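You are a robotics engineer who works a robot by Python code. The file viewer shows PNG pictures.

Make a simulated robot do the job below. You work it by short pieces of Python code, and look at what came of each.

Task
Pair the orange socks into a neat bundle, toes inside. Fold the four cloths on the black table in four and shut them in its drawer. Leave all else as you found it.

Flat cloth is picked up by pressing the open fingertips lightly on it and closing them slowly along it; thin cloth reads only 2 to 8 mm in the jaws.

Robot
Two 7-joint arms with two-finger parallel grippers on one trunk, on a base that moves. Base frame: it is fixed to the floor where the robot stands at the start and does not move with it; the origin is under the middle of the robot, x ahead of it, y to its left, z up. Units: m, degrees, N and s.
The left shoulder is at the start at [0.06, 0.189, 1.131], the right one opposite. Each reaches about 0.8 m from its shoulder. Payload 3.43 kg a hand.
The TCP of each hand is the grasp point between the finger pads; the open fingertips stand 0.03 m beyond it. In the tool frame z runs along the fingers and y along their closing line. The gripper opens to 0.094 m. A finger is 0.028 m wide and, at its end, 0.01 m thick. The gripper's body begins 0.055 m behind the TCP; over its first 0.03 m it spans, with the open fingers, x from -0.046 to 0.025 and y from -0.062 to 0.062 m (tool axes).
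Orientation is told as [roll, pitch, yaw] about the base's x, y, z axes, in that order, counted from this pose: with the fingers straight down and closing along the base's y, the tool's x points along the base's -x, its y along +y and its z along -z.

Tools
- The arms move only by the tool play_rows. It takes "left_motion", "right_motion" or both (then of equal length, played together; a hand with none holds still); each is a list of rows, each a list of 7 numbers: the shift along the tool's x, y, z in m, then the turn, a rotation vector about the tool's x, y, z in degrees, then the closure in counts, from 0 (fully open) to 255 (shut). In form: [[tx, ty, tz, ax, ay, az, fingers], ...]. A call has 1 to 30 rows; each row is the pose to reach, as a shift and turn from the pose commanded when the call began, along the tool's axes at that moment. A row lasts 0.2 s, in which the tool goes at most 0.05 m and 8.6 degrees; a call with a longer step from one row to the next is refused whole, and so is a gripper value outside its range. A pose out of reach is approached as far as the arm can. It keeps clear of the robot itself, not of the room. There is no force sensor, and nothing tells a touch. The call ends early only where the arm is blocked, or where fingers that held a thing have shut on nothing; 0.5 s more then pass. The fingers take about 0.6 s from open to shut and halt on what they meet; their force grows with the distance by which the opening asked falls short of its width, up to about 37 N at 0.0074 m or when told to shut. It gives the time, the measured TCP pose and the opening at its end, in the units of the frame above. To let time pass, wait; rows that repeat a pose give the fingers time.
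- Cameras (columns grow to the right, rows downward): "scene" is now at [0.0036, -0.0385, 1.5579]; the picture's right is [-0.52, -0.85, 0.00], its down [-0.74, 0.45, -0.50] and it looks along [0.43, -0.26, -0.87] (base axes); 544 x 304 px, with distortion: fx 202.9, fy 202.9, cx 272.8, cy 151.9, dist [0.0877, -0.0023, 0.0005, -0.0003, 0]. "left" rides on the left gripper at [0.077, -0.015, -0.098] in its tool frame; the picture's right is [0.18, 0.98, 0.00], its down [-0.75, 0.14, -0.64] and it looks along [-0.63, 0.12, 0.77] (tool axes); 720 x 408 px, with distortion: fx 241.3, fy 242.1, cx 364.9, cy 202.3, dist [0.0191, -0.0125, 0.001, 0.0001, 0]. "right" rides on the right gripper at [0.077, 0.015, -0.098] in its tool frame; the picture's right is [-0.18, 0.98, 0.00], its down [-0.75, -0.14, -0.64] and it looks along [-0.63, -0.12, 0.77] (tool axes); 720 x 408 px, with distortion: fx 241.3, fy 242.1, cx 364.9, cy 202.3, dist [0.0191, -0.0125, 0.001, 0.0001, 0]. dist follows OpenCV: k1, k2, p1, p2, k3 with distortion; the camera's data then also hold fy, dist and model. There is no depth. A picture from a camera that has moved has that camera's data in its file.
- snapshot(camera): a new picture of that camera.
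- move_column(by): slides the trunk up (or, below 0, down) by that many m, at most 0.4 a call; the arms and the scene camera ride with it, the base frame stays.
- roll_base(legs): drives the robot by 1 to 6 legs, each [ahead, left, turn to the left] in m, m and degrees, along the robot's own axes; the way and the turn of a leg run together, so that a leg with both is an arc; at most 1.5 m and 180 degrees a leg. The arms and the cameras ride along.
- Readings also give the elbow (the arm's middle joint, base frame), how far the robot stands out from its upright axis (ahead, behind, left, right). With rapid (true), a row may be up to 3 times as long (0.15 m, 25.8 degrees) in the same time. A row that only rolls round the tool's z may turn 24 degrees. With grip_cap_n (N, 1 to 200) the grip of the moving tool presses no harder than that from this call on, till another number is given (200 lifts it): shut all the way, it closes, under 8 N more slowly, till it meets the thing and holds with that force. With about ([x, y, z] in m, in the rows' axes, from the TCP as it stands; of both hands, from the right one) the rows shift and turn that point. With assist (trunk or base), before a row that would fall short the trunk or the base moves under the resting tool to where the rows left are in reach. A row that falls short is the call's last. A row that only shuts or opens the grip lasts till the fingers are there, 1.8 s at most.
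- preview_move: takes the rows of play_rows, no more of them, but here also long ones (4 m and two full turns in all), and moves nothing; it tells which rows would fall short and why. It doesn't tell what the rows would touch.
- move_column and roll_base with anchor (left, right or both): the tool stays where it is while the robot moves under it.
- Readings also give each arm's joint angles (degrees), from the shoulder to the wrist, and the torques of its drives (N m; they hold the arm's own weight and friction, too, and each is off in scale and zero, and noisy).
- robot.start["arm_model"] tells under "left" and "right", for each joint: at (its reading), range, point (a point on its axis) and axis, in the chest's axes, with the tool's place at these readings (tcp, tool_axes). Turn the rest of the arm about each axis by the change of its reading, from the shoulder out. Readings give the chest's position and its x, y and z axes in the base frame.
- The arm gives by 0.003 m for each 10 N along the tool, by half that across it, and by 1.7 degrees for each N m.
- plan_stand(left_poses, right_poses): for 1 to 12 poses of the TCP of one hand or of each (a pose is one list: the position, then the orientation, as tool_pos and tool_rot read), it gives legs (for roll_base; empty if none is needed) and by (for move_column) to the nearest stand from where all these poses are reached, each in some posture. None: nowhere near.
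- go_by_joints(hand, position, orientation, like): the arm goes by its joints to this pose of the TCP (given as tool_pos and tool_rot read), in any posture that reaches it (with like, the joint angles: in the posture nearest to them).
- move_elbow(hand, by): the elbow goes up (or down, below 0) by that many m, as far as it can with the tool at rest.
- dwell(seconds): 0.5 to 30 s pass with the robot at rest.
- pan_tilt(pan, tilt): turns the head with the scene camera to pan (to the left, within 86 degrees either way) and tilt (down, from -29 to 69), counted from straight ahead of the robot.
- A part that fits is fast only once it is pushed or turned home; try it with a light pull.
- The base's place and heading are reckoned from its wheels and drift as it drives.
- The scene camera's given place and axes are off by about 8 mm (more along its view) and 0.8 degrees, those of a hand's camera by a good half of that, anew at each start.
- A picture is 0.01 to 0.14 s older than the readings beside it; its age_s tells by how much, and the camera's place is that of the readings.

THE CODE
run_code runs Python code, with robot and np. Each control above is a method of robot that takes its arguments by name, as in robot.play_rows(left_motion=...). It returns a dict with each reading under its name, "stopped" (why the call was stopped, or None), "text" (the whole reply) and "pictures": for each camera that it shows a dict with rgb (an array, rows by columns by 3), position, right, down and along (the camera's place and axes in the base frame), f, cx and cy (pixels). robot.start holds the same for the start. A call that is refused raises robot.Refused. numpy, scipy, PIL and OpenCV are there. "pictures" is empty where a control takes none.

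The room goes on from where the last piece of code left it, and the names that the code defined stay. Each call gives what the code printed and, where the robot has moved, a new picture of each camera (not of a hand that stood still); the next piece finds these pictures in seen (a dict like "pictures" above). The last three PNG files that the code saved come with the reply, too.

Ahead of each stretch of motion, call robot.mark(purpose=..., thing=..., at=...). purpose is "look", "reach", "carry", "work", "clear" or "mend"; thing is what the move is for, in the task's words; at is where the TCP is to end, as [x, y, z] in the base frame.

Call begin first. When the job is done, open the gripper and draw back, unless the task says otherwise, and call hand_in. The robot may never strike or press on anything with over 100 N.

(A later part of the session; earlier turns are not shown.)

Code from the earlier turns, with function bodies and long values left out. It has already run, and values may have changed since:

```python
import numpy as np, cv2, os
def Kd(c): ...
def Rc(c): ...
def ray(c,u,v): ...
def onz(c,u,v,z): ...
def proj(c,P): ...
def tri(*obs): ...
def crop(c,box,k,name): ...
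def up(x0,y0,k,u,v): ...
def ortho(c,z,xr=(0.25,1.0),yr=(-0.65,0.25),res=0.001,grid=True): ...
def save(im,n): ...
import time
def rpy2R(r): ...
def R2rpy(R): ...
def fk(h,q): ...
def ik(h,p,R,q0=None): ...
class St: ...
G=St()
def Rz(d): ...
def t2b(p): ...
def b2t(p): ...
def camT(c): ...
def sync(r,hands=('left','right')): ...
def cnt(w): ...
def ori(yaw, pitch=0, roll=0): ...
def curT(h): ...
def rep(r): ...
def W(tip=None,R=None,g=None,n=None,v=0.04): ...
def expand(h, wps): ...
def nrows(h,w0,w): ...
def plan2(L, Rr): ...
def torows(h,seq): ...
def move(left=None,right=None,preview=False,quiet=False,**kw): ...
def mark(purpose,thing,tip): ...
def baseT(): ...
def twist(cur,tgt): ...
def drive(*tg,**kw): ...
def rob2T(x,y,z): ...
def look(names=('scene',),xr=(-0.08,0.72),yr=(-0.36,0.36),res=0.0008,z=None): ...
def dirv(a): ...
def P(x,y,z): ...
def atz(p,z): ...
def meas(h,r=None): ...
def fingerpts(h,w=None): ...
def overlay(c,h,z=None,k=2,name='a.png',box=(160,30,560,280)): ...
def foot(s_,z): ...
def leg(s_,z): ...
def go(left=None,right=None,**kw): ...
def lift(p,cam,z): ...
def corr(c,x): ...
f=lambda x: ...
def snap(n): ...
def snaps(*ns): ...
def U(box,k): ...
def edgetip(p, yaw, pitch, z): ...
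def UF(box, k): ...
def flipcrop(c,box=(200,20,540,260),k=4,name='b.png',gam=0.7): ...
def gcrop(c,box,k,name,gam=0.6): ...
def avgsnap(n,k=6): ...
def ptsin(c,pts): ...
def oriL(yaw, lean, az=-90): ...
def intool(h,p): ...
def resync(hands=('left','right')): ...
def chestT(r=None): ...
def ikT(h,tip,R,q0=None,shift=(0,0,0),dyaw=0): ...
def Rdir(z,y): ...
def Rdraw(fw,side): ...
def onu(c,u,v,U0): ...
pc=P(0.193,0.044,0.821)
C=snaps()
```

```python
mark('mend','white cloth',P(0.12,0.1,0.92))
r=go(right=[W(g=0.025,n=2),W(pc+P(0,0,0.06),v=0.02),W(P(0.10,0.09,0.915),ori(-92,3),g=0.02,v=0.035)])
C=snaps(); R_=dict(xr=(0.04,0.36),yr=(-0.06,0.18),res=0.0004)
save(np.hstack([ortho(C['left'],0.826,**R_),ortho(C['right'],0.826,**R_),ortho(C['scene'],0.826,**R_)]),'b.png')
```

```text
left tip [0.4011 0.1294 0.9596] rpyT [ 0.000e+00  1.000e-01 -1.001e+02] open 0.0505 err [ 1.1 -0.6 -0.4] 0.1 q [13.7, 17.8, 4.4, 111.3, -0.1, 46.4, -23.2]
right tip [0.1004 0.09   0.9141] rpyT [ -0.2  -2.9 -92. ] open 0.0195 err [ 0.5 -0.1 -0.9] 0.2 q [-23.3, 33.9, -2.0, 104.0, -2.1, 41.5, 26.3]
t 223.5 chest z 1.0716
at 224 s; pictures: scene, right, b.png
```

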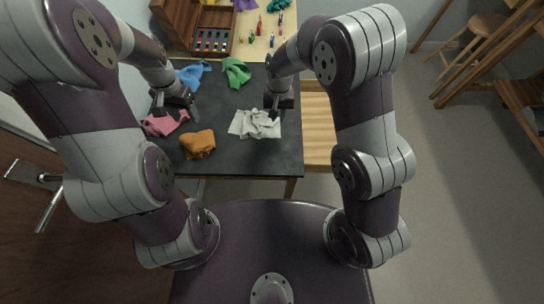

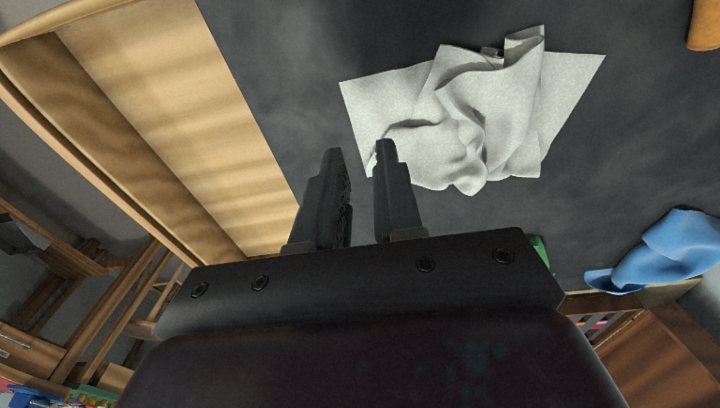

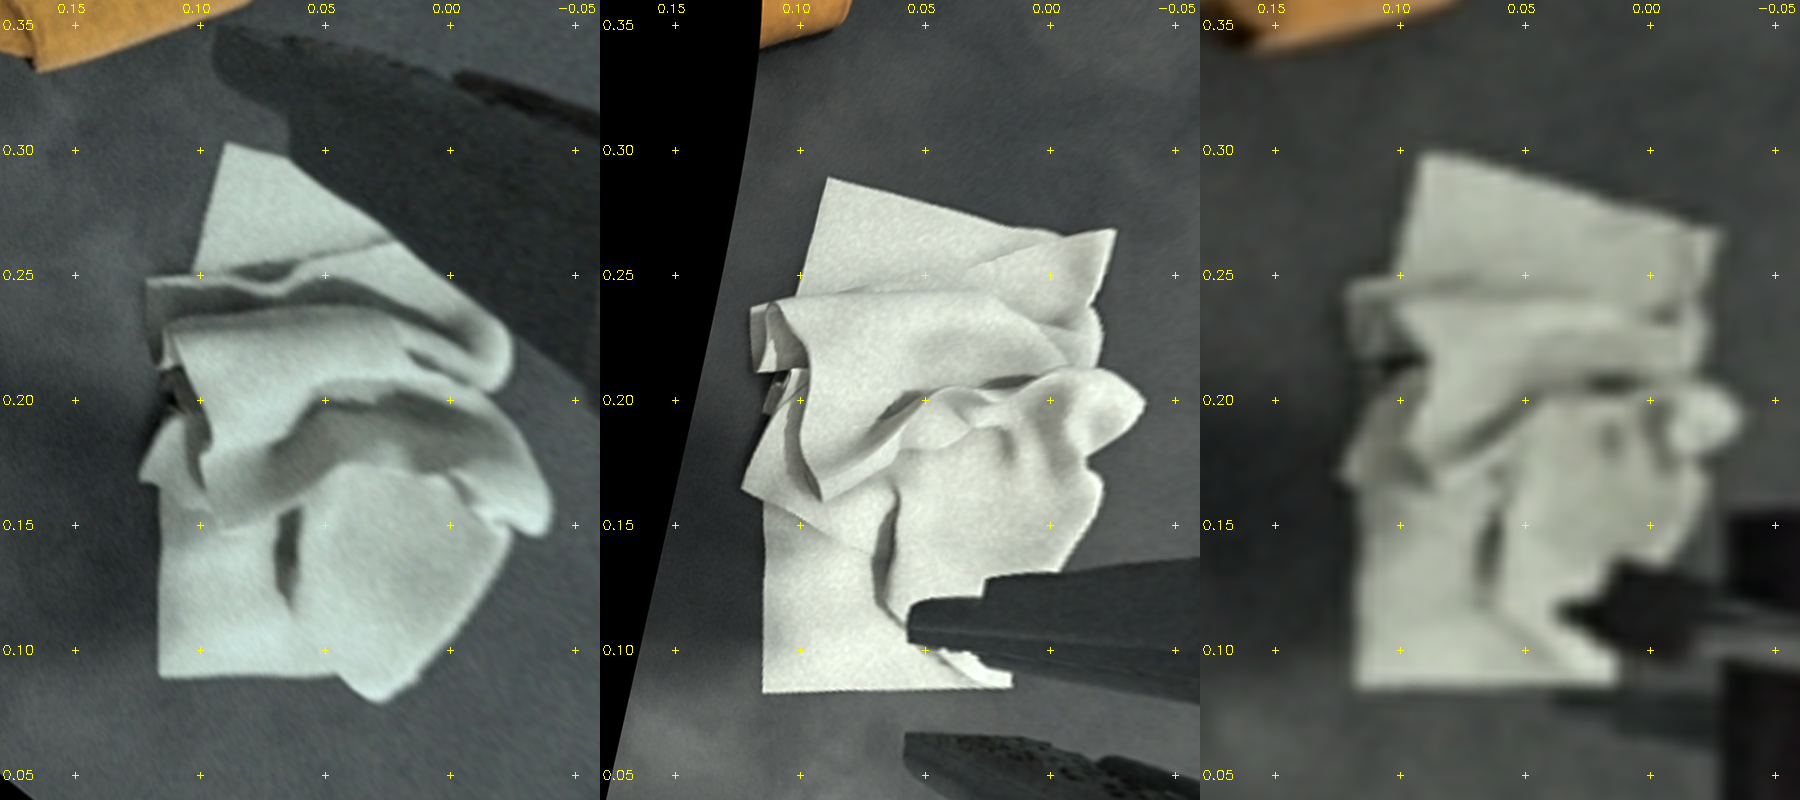

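```python
cl_=P(0.300,0.089,0); cr_=P(0.084,0.115,0)
mark('mend','white cloth',atz(cl_,0.83))
r=robot.move_column(by=0.09); sync(r); G.last=r
yl=-195; yr=0
gl=cl_+dirv(yl)*0.011+dirv(yl+90)*0.014; gr=cr_+dirv(yr)*0.011+dirv(yr-90)*0.014
r=go(left=[W(atz(gl,0.92)+P(0.01,0.005,0),ori(-180,0,0),g=0.036,v=0.035),W(atz(gl,0.838),ori(yl,0,3),v=0.025)],
     right=[W(atz(gr,0.92),ori(-15,0,0),g=0.036,v=0.035),W(atz(gr,0.838),ori(yr,0,-3),v=0.025)])
C=snaps(); overlay(C['left'],'left',0.823,3,'a.png'); overlay(C['right'],'right',0.823,3,'b.png')
```

```text
left tip [0.2849 0.0781 0.8393] rpyT [3.000e+00 1.000e-01 1.654e+02] open 0.0356 err [-0.9 -0.2  1.3] 0.4 q [-3.9, 45.5, 16.2, 99.0, 1.3, 16.2, -101.3]
right tip [0.095  0.1015 0.839 ] rpyT [-3.1  0.  -0. ] open 0.0364 err [-0.   0.5  1. ] 0.1 q [-23.2, 51.8, 5.5, 102.9, -4.3, 16.9, -63.4]
t 228.5 chest z 1.1626
at 229 s; pictures: scene, right, left, a.png, b.png
```

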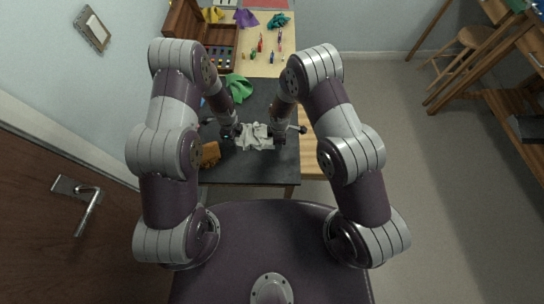

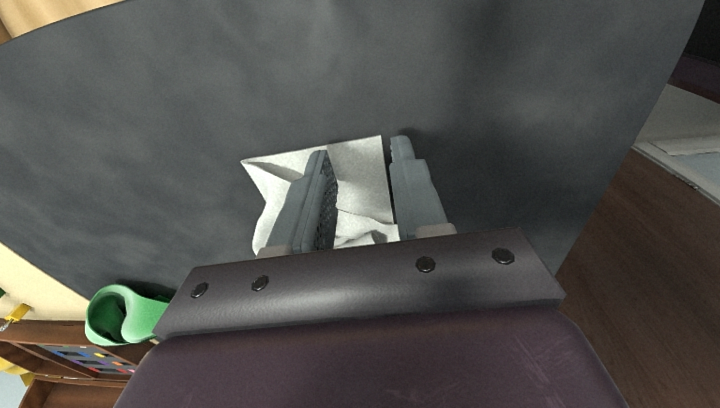

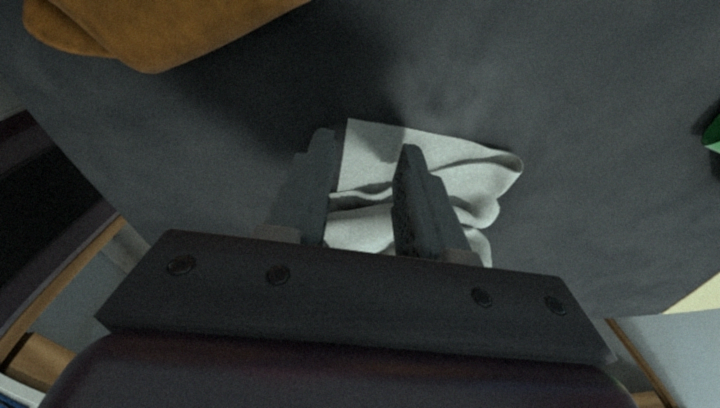

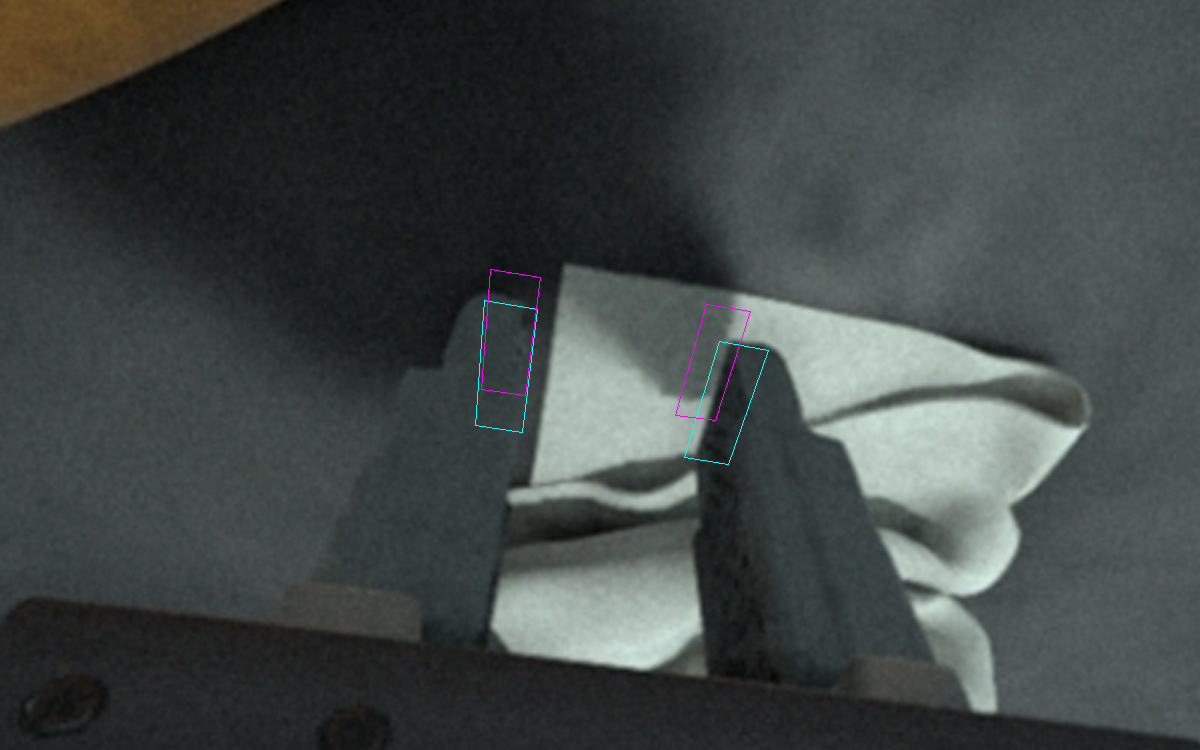

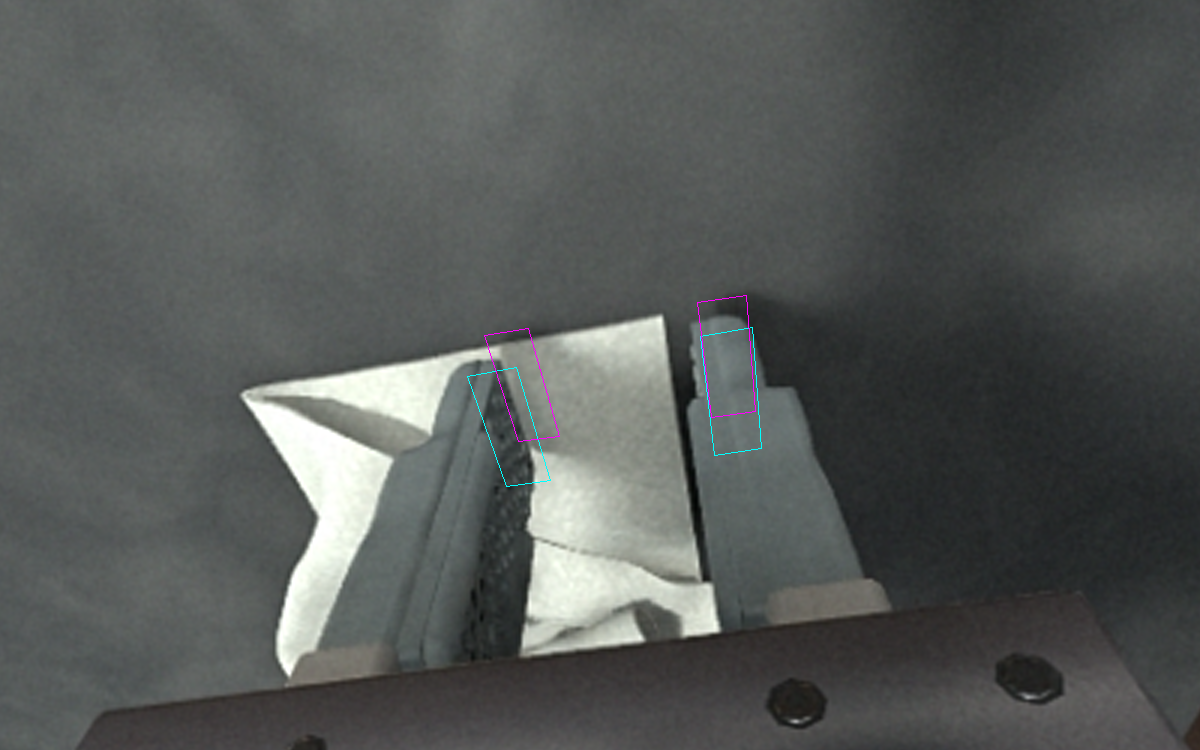

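```python
gl=gl-dirv(yl)*0.006+dirv(yl+90)*0.001; gr=gr+dirv(yr-90)*0.003
mark('mend','white cloth',atz(gl,0.821))
r=go(left=[W(atz(gl,0.8205),v=0.007)],right=[W(atz(gr,0.820),v=0.007)])
gl2=gl+dirv(yl+90)*0.017; gr2=gr+dirv(yr-90)*0.017
r=go(left=[W(atz(gl+dirv(yl+90)*0.011,0.820),g=0.014,n=4),W(atz(gl2,0.820),g=0.0,n=2)],right=[W(atz(gr+dirv(yr-90)*0.011,0.8195),g=0.014,n=4),W(atz(gr2,0.8195),g=0.0,n=2)])
C=snaps(); gcrop(C['left'],(280,90,490,250),5,'a.png'); gcrop(C['right'],(260,90,470,250),5,'b.png')
```

```text
left tip [0.2908 0.0752 0.8233] rpyT [  2.9   0.2 165.5] open 0.0356 err [-0.6 -0.6  2.8] 0.5 q [-3.1, 48.3, 16.5, 96.9, 1.5, 15.3, -102.3]
right tip [0.0938 0.0981 0.8226] rpyT [-3.  -0.  -0.1] open 0.0363 err [-1.1  0.1  2.6] 0.1 q [-22.9, 54.7, 5.9, 100.6, -4.3, 16.0, -63.5]
t 229.6 chest z 1.1627
left tip [0.2864 0.0596 0.8236] rpyT [  2.8   0.2 165.1] open 0.0057 err [-0.6  0.1  3.6] 0.3 q [-3.5, 50.4, 15.0, 93.3, 1.1, 18.4, -101.8]
right tip [0.0946 0.0815 0.8226] rpyT [-3.  -0.3 -0.2] open 0.007 err [-0.6  0.5  3.1] 0.4 q [-21.9, 56.5, 4.7, 97.1, -2.5, 18.7, -66.3]
t 231.1 chest z 1.1626
at 231 s; pictures: scene, right, left, a.png, b.png
```

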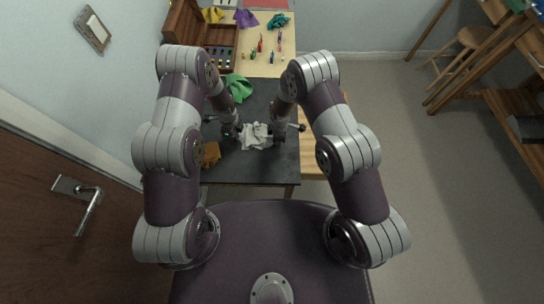

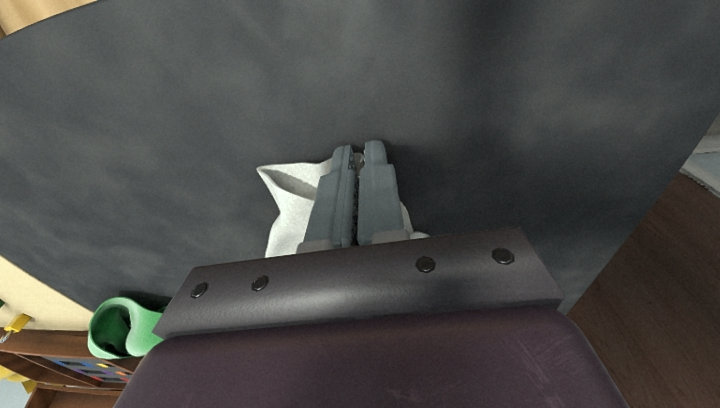

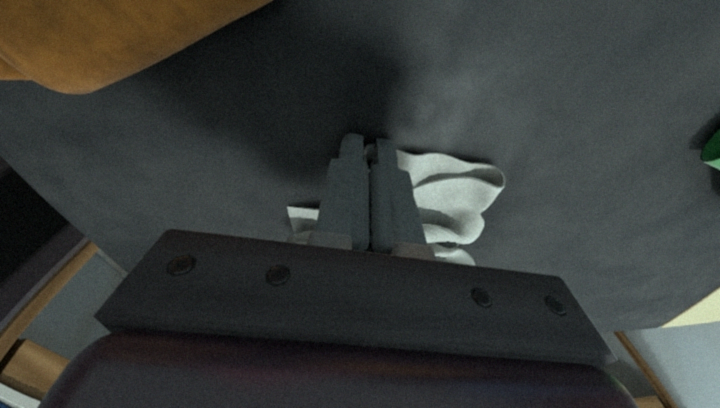

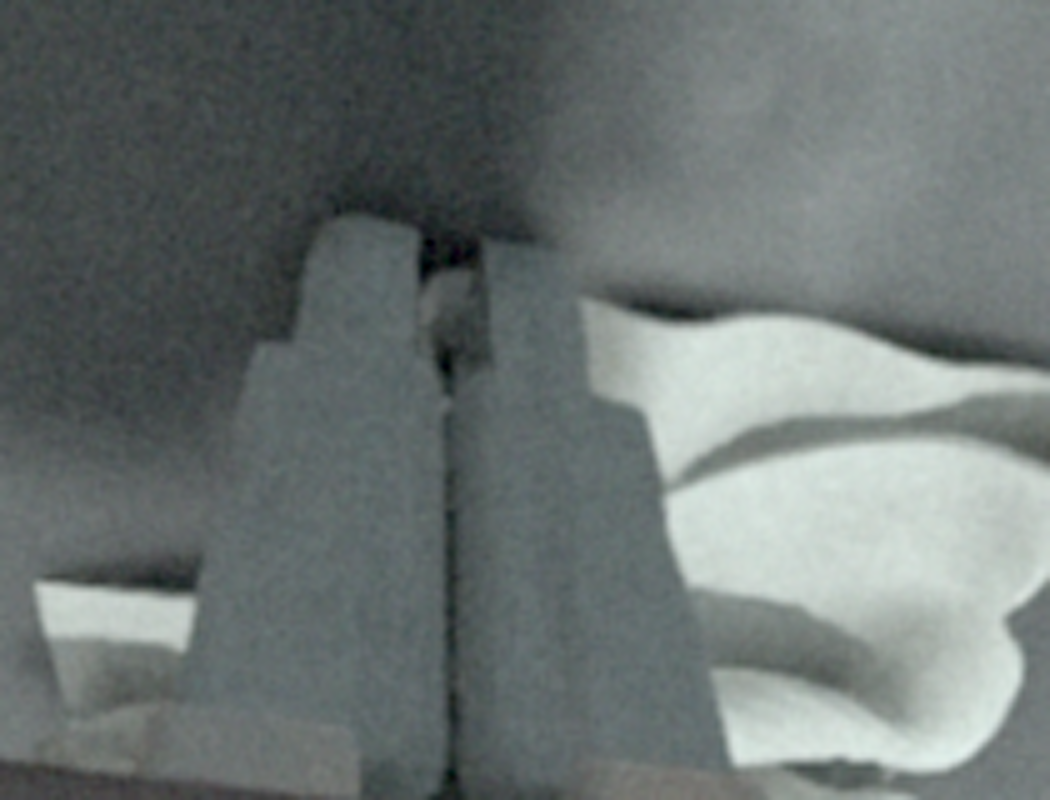

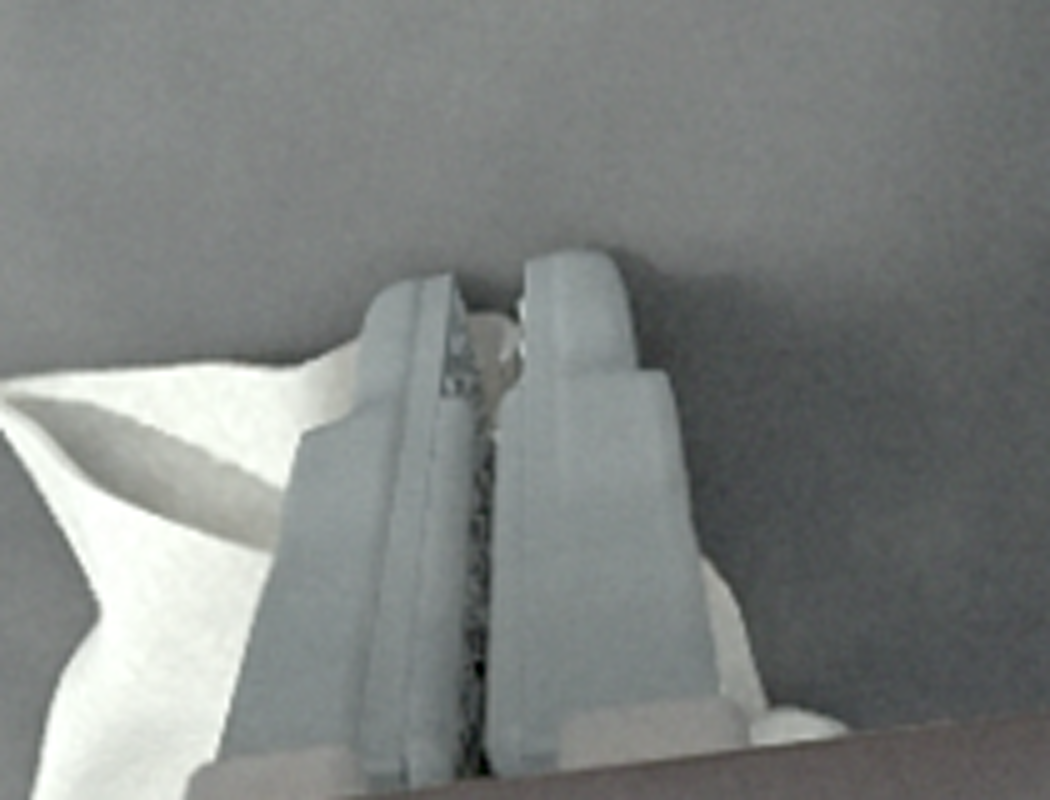

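```python
mark('mend','white cloth',P(0.30,0.17,1.11))
r=go(left=[W(P(0.295,0.07,0.90),ori(-188,0,5),v=0.025),W(P(0.299,0.12,1.02),ori(-180,0,10),v=0.03),W(P(0.299,0.17,1.11),ori(-180,0,14),v=0.03)],
     right=[W(P(0.075,0.08,0.90),ori(0,0,-5),v=0.025),W(P(0.06,0.12,1.02),ori(0,0,-10),v=0.03),W(P(0.056,0.17,1.11),ori(0,0,-14),v=0.03)])
time.sleep(1.5)
C=snaps(); a=gcrop(C['scene'],(210,70,320,170),9,'a.png')
```

```text
left tip [0.2981 0.1705 1.1112] rpyT [  14.     0.2 -179.8] open 0.0024 err [-1.   0.5  1.2] 0.3 q [-4.1, -5.5, 6.0, 127.6, -2.2, 38.0, -83.6]
right tip [0.0553 0.1713 1.1113] rpyT [-14.   -0.2  -0.2] open 0.0024 err [-0.8  1.3  1.3] 0.3 q [-24.4, 3.8, -3.0, 127.3, -8.6, 39.2, -59.9]
t 234.8 chest z 1.1625
at 236 s; pictures: scene, right, left, a.png
```

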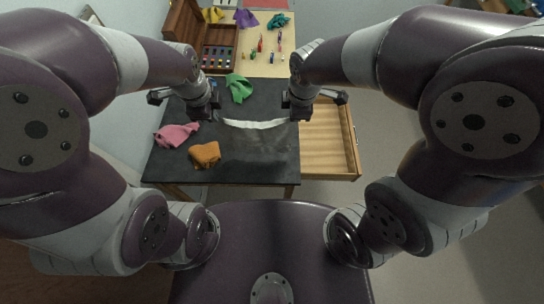

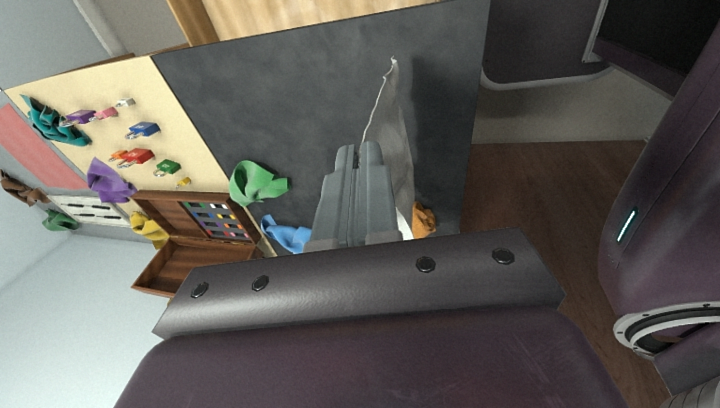

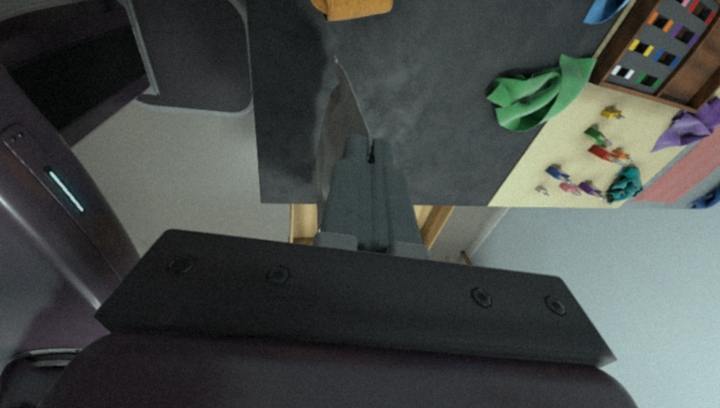

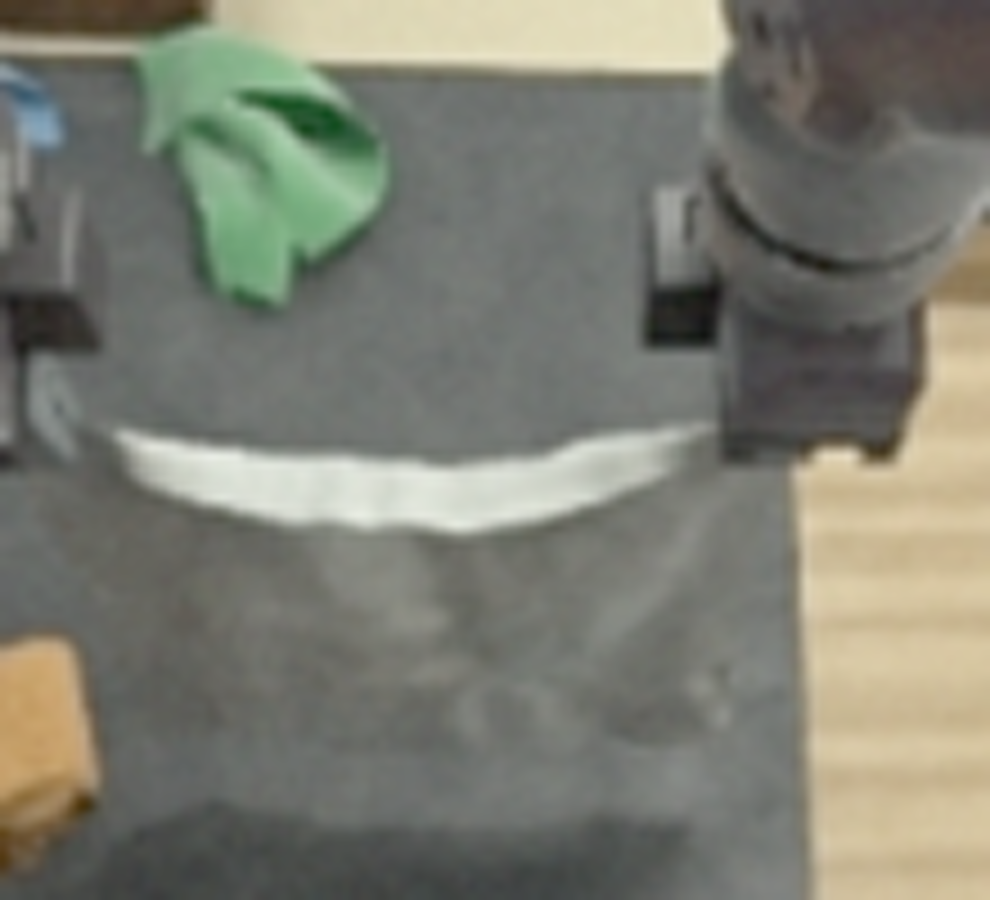

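```python
def lay_half(ul,ur,v0,ztouch,vend=-0.06,thing='cloth',yl=-180,yr=0):
    mark('work',thing,P(ul,vend,0.93))
    return go(left=[W(P(ul,v0,ztouch+0.02),ori(yl,0,14),v=0.02),W(P(ul,v0-0.035,ztouch-0.008),v=0.02),W(P(ul,v0-0.115,ztouch-0.075),ori(yl,0,8),v=0.022),W(P(ul,vend,0.928),ori(yl,0,12),v=0.022)],
       right=[W(P(ur,v0,ztouch+0.02),ori(yr,0,-14),v=0.02),W(P(ur,v0-0.035,ztouch-0.008),v=0.02),W(P(ur,v0-0.115,ztouch-0.075),ori(yr,0,-8),v=0.022),W(P(ur,vend,0.928),ori(yr,0,-12),v=0.022)])
r=lay_half(0.288,0.040,0.175,1.068,-0.06,'white cloth')
C=snaps(); a=gcrop(C['scene'],(210,70,320,170),9,'a.png',0.9)
R_=dict(xr=(0.0,0.34),yr=(-0.12,0.18),res=0.0005)
save(np.hstack([ortho(C['left'],0.8235,**R_),ortho(C['right'],0.8235,**R_),ortho(C['scene'],0.8235,**R_)]),'b.png')
```

```text
left tip [ 0.2878 -0.0596  0.93  ] rpyT [  12.4    0.2 -179.8] open 0.0024 err [-0.3  0.6  2. ] 0.5 q [-3.1, 49.4, 7.2, 77.4, -1.8, 33.5, -84.7]
right tip [ 0.0396 -0.0585  0.9299] rpyT [-12.2  -0.2   0. ] open 0.0024 err [-0.5  1.6  1.9] 0.3 q [-11.8, 55.4, -1.2, 78.2, -3.7, 35.5, -75.9]
t 240.2 chest z 1.1624
at 240 s; pictures: scene, right, left, a.png, b.png
```

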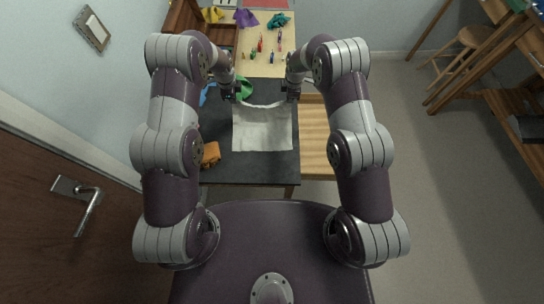

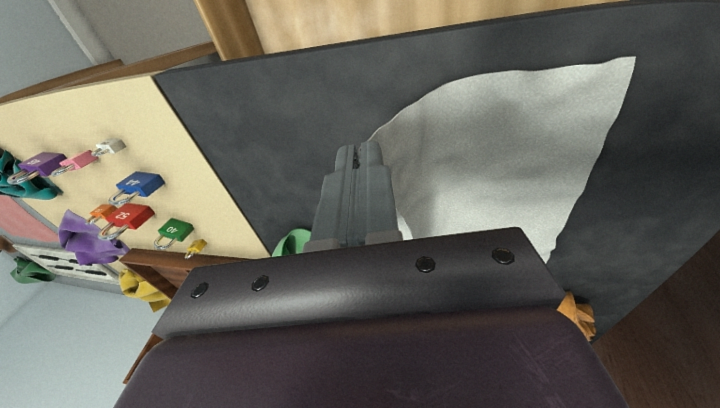

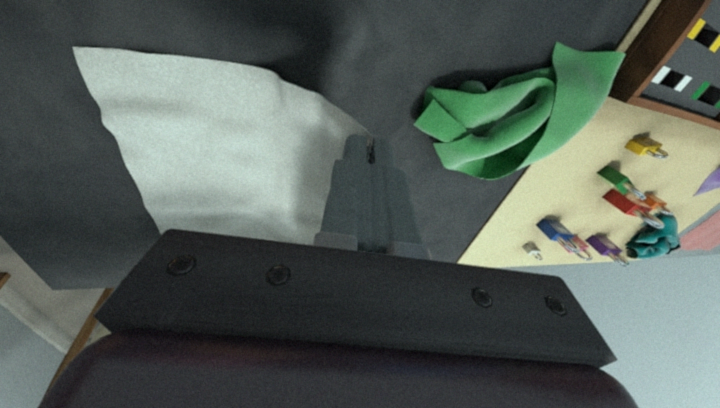

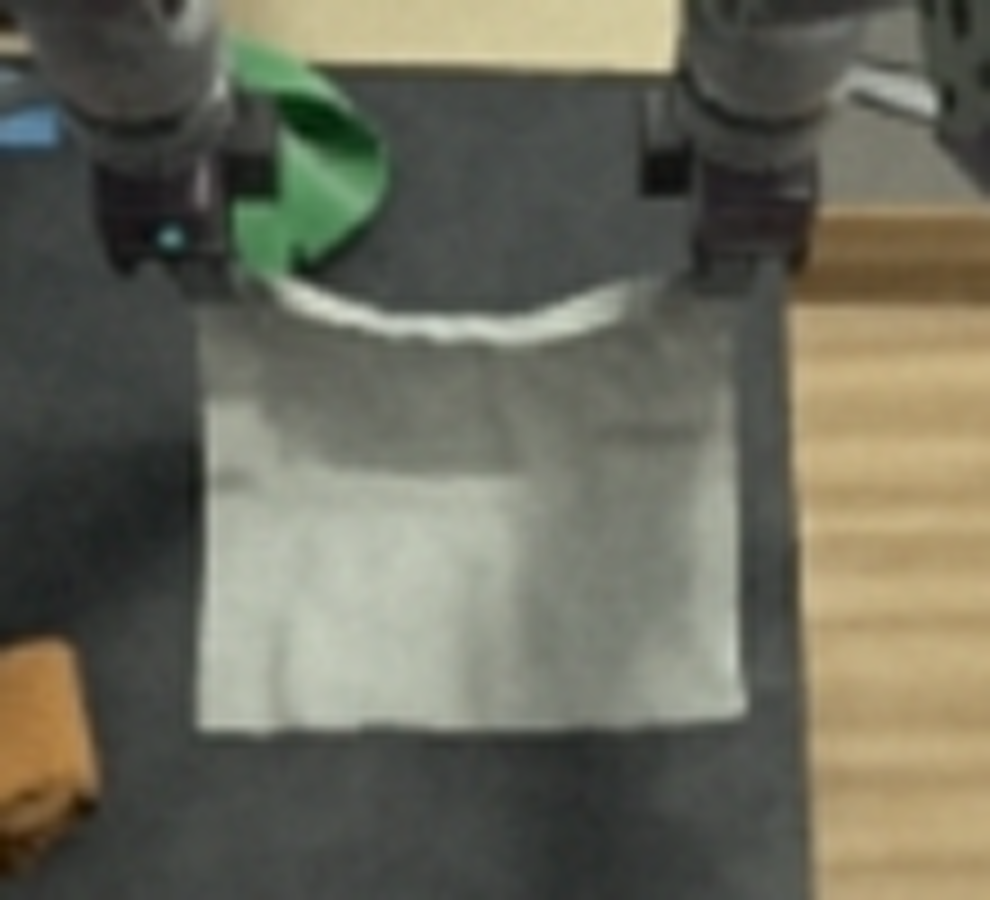

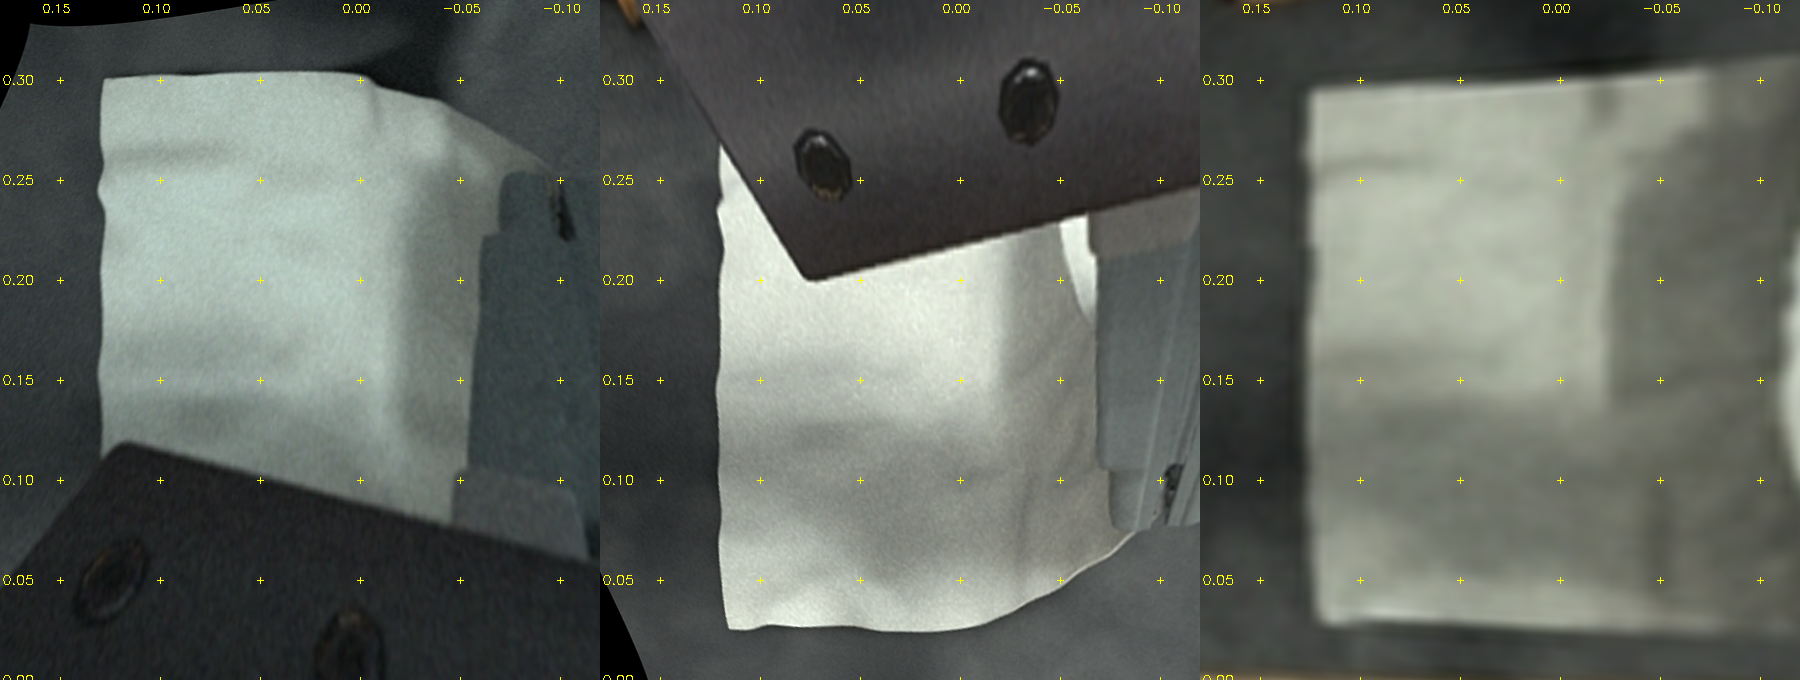

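```python
resync()
def fold_back(tl,tr,thing,lean=18,yl=-180,yr=0):
    mark('work',thing,tl)
    pl_=curT('left'); pl_=pl_[0]+0.03*pl_[1][:,2]; pr_=curT('right'); pr_=pr_[0]+0.03*pr_[1][:,2]
    def path(p0,t,yaw,sg):
        return [W(P(t[0],p0[1]+0.045,0.935),ori(yaw,0,sg*lean),v=0.022),W(P(t[0],t[1]-0.055,0.908),v=0.022),W(P(t[0],t[1]-0.014,0.865),v=0.02),W(t,v=0.014)]
    return go(left=path(pl_,tl,yl,1),right=path(pr_,tr,yr,-1))
tl=P(0.288,0.102,0.834); tr=P(0.038,0.094,0.834)
r=fold_back(tl,tr,'white cloth',15)
C=snaps(); a=gcrop(C['scene'],(210,90,320,180),9,'a.png',0.9); gcrop(C['left'],(280,90,490,250),5,'b.png'); gcrop(C['right'],(240,90,450,250),5,'c.png')
```

```text
left tip [0.2875 0.1018 0.8345] rpyT [  14.7   -0.3 -180. ] open 0.0024 err [-0.3 -0.4  0.5] 0.4 q [-4.7, 17.3, 61.4, 84.4, -26.4, 2.4, -58.4]
right tip [0.0386 0.0929 0.8337] rpyT [-14.9  -0.2   0.1] open 0.0024 err [ 0.5 -1.1 -0.3] 0.2 q [-16.9, 24.8, 52.5, 84.8, -48.2, 5.3, -26.1]
t 243.4 chest z 1.1627
at 243 s; pictures: scene, right, left, a.png, b.png, c.png
```

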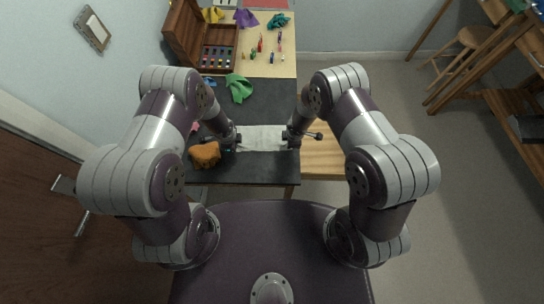

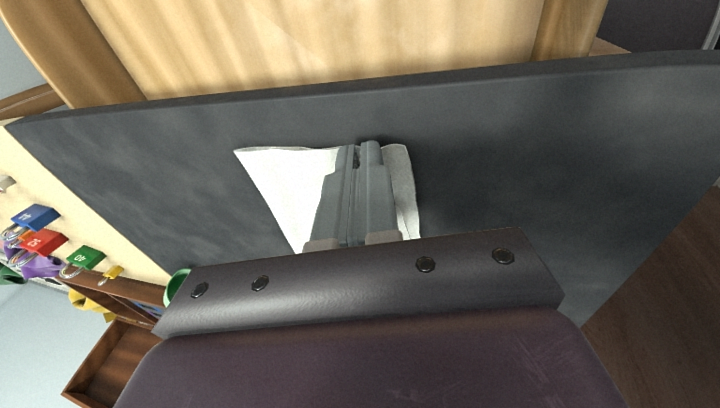

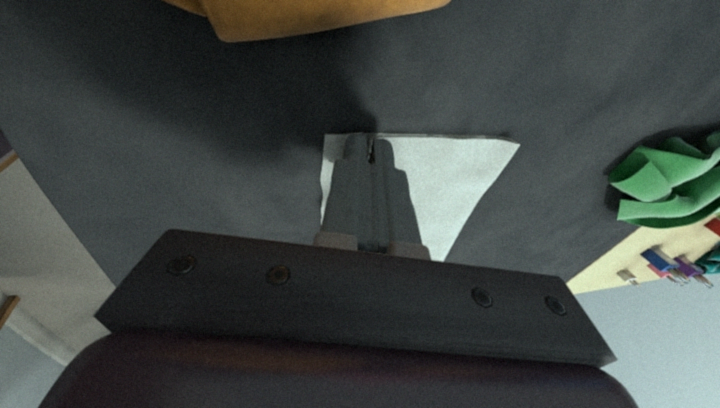

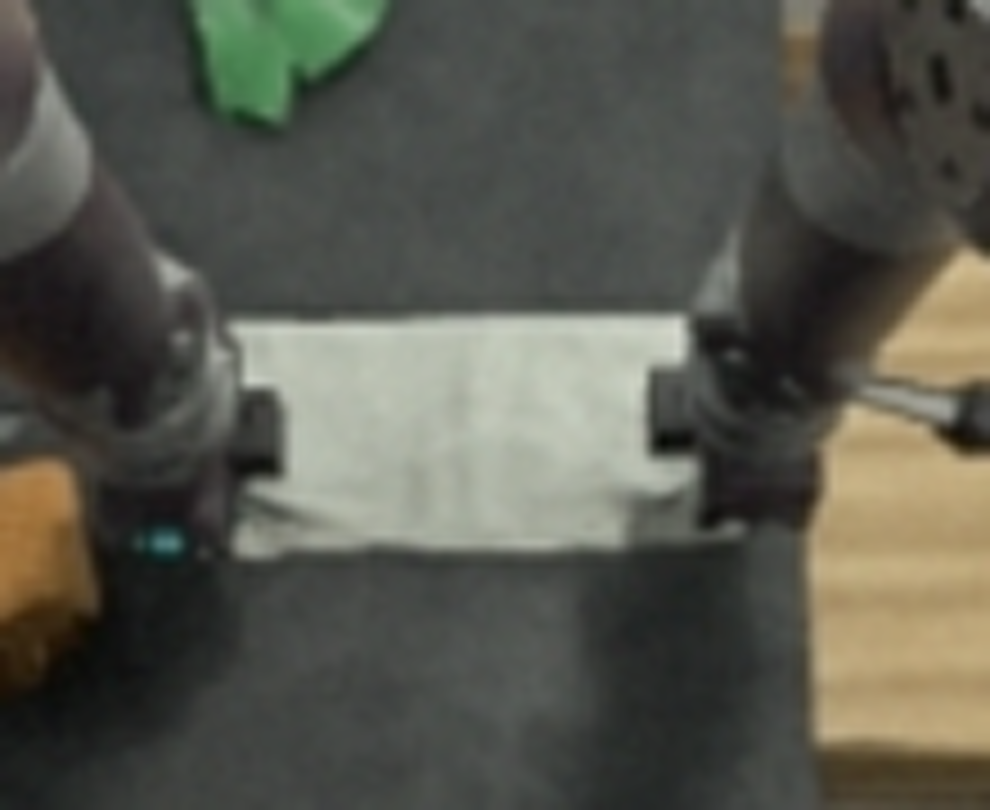

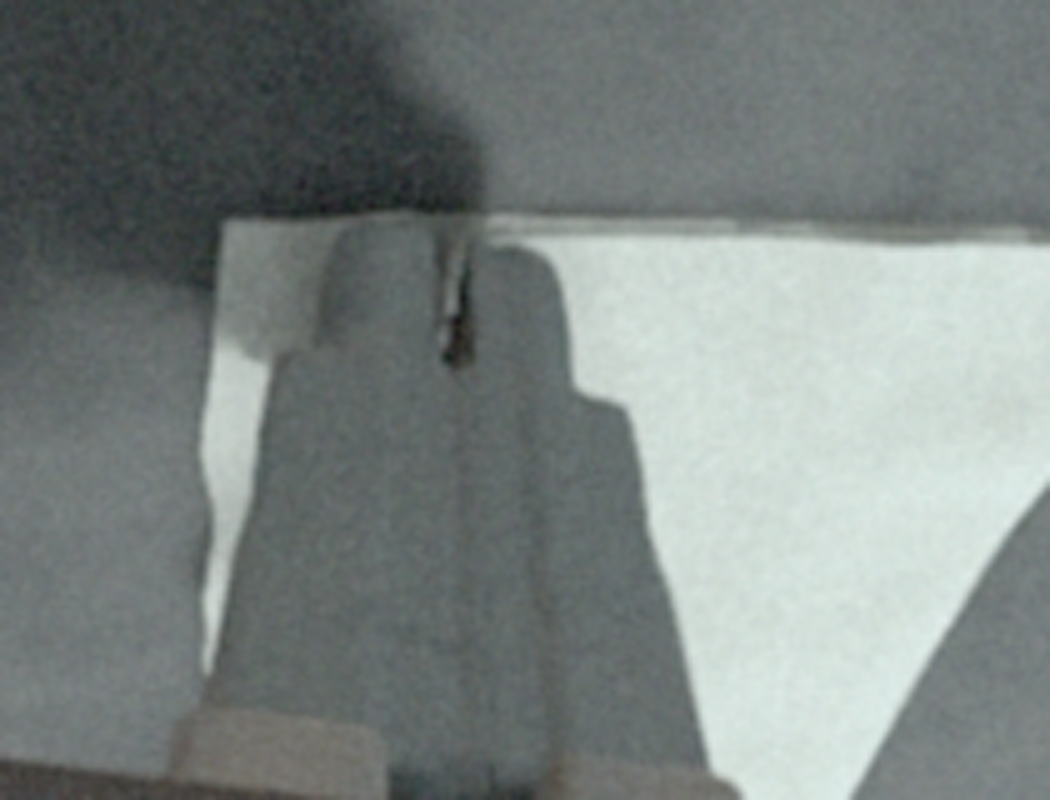

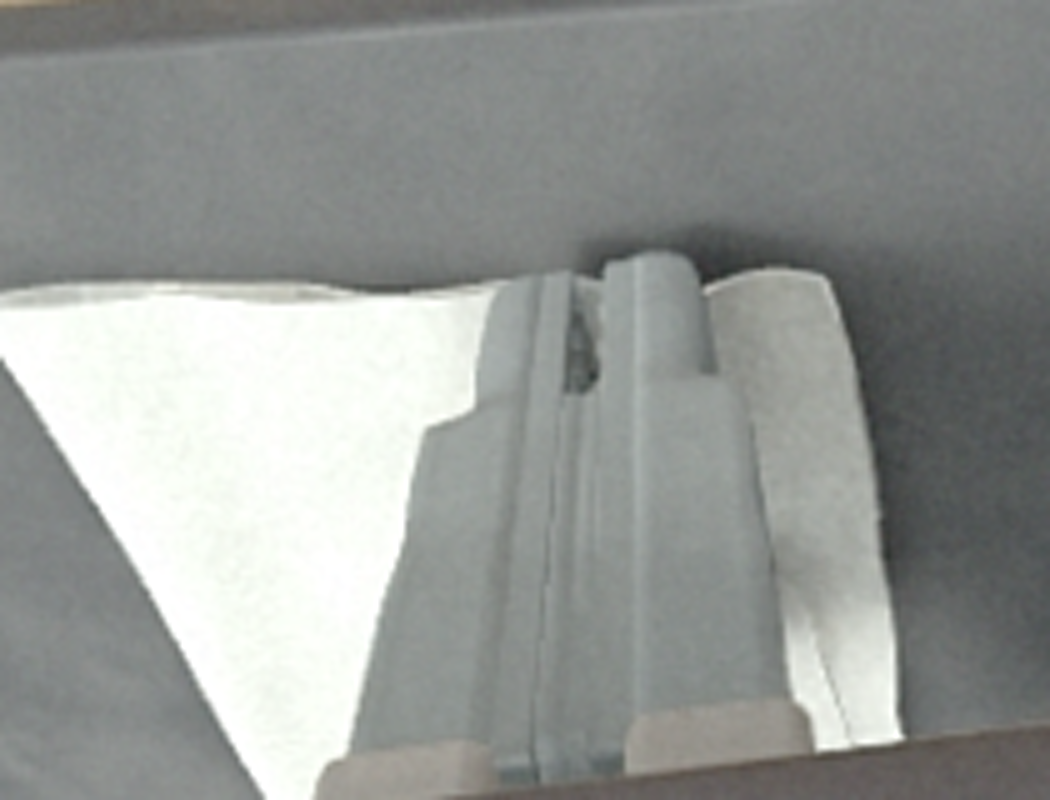

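```python
mark('clear','white cloth',P(0.04,0.05,0.87))
r=go(left=[W(tl+P(0,0.012,0.003),g=0.03,n=2),W(tl+P(0.004,0.02,0.04),v=0.02),W(P(0.37,0.10,0.96),ori(-125,0,4),g=0.04)],
     right=[W(tr+P(0,0.012,0.003),g=0.03,n=2),W(tr+P(-0.002,0.02,0.04),v=0.02),W(P(0.045,0.052,0.875),ori(-90,0,3),g=0.04)])
C=snaps(); R_=dict(xr=(-0.02,0.34),yr=(-0.06,0.16),res=0.0004)
save(np.hstack([ortho(C['left'],0.825,**R_),ortho(C['right'],0.825,**R_),ortho(C['scene'],0.825,**R_)]),'b.png')
```

```text
left tip [0.37   0.0991 0.96  ] rpyT [   3.4    0.  -124.9] open 0.0393 err [ 0.2 -1.1 -0. ] 0.6 q [6.7, 18.4, 29.5, 96.9, -4.7, 32.9, -37.0]
right tip [0.045  0.0515 0.8747] rpyT [  2.9   0.3 -89.7] open 0.0384 err [ 0.  -0.7 -0.3] 0.4 q [-12.6, 37.7, 33.2, 73.4, 5.0, 35.4, 7.7]
t 247.2 chest z 1.1649
at 247 s; pictures: scene, right, left, b.png
```

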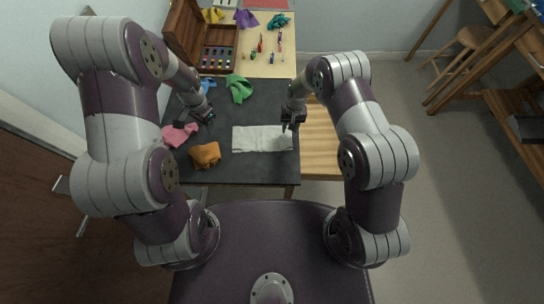

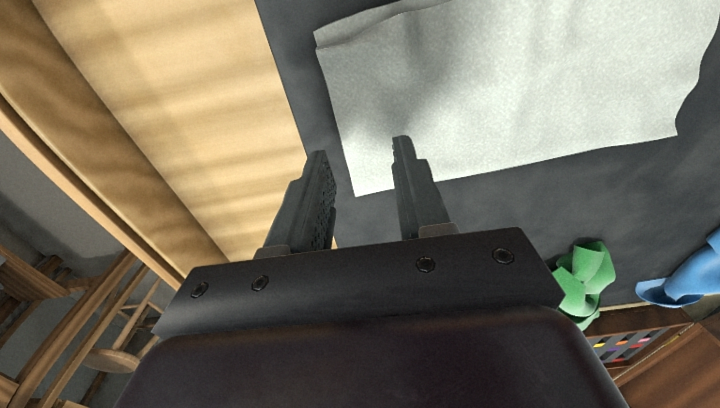

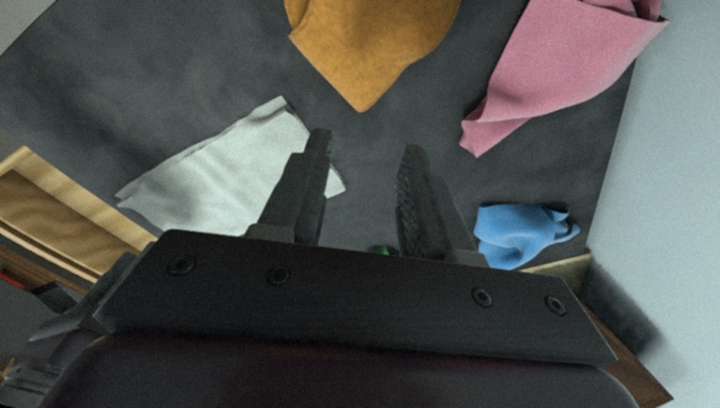

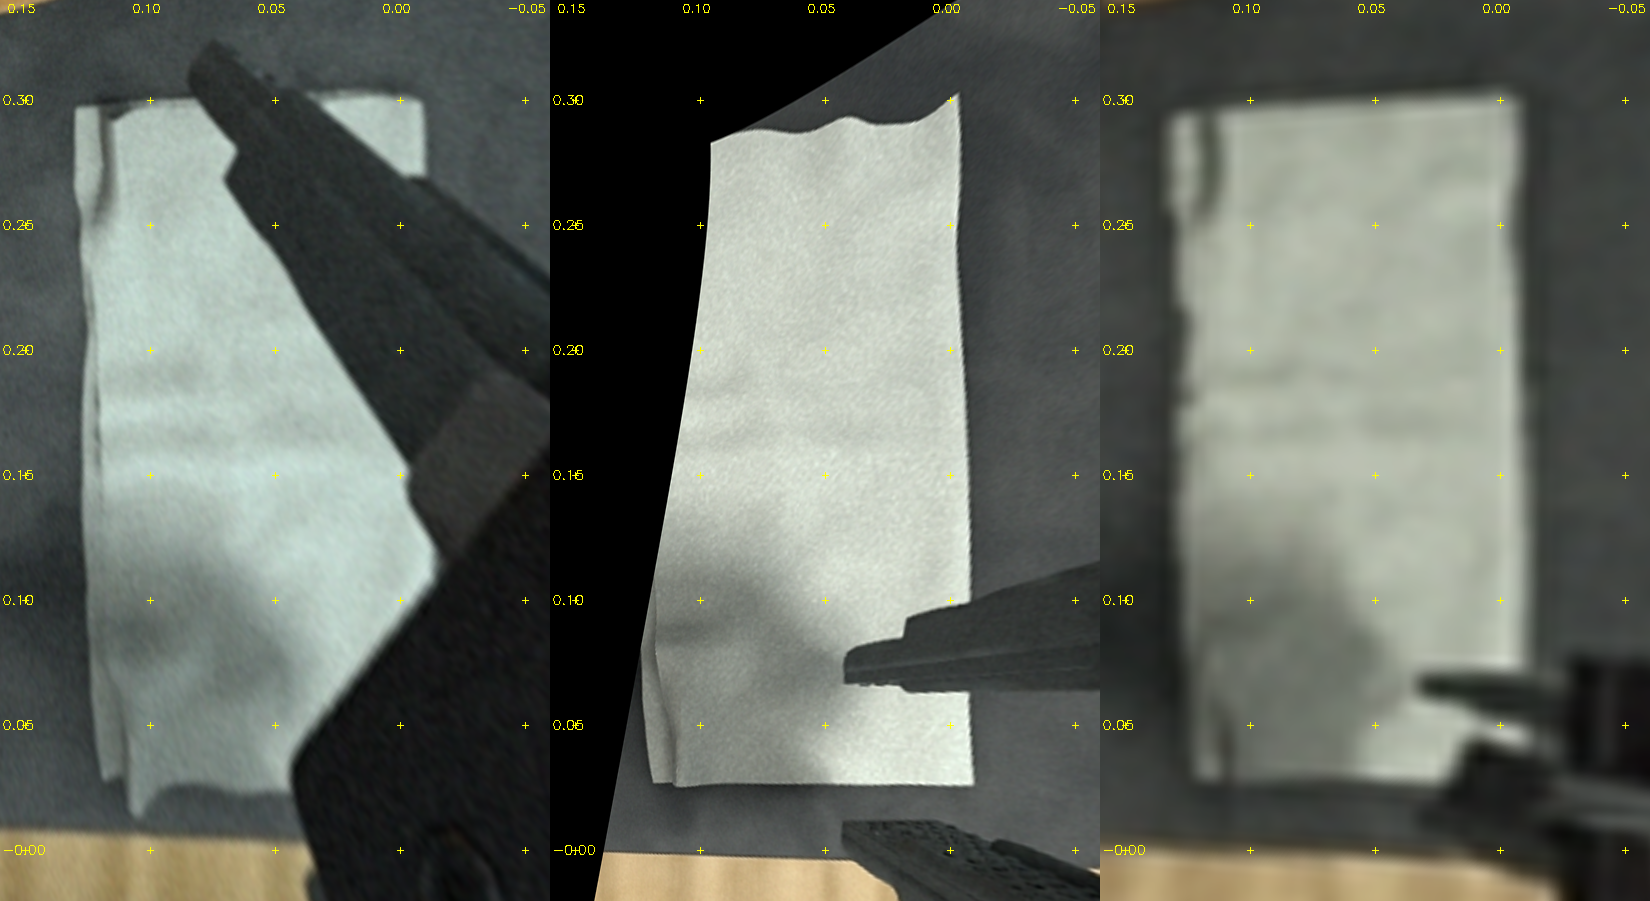

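```python
resync()
pe=P(0.040,0.055,0.822)
mark('work','white cloth',pe)
r=go(right=[W(pe+P(0,0,0.012),ori(-90,0,4),g=0.036,v=0.022),W(pe,v=0.006)])
r=go(right=[W(pe+P(0.011,0,-0.001),g=0.014,n=4),W(pe+P(0.016,0,-0.001),g=0.0,n=2)])
r=go(right=[W(pe+P(0.022,0,0.035),v=0.012)])
C=snaps(); gcrop(C['right'],(240,0,520,250),4,'c.png',0.8); gcrop(C['left'],(60,100,260,260),5,'b.png',0.8)
```

```text
left tip [0.3704 0.0993 0.9602] rpyT [   3.4    0.  -125. ] open 0.0393 err [0.4 0.2 0.2] 0.1 q [6.7, 18.4, 29.5, 96.9, -4.8, 32.9, -37.1]
right tip [0.0405 0.0541 0.8233] rpyT [  3.8   0.  -90.2] open 0.0353 err [ 0.6 -0.8  1.3] 0.3 q [-11.6, 44.0, 35.3, 70.5, 7.6, 29.6, 4.6]
t 248.4 chest z 1.165
left tip [0.3702 0.0995 0.9602] rpyT [   3.4    0.  -125. ] open 0.0393 err [0.2 0.4 0.2] 0.1 q [6.7, 18.5, 29.5, 96.9, -4.8, 32.9, -37.1]
right tip [0.0559 0.0536 0.8232] rpyT [  3.8  -0.1 -90.3] open 0.0078 err [-0.  -1.3  2.2] 0.4 q [-13.6, 44.8, 34.7, 69.7, 7.4, 30.0, 6.9]
t 249.9 chest z 1.1652
left tip [0.3704 0.0991 0.9601] rpyT [   3.4    0.  -125. ] open 0.0393 err [0.4 0.  0.1] 0.1 q [6.7, 18.4, 29.5, 96.9, -4.8, 32.9, -37.1]
right tip [0.0625 0.0546 0.8568] rpyT [  4.1   0.  -90.3] open 0.0027 err [ 0.5 -0.4 -0.2] 0.3 q [-14.3, 39.8, 34.0, 72.6, 7.3, 32.8, 7.9]
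t 251.2 chest z 1.1652
at 251 s; pictures: scene, right, c.png, b.png
```

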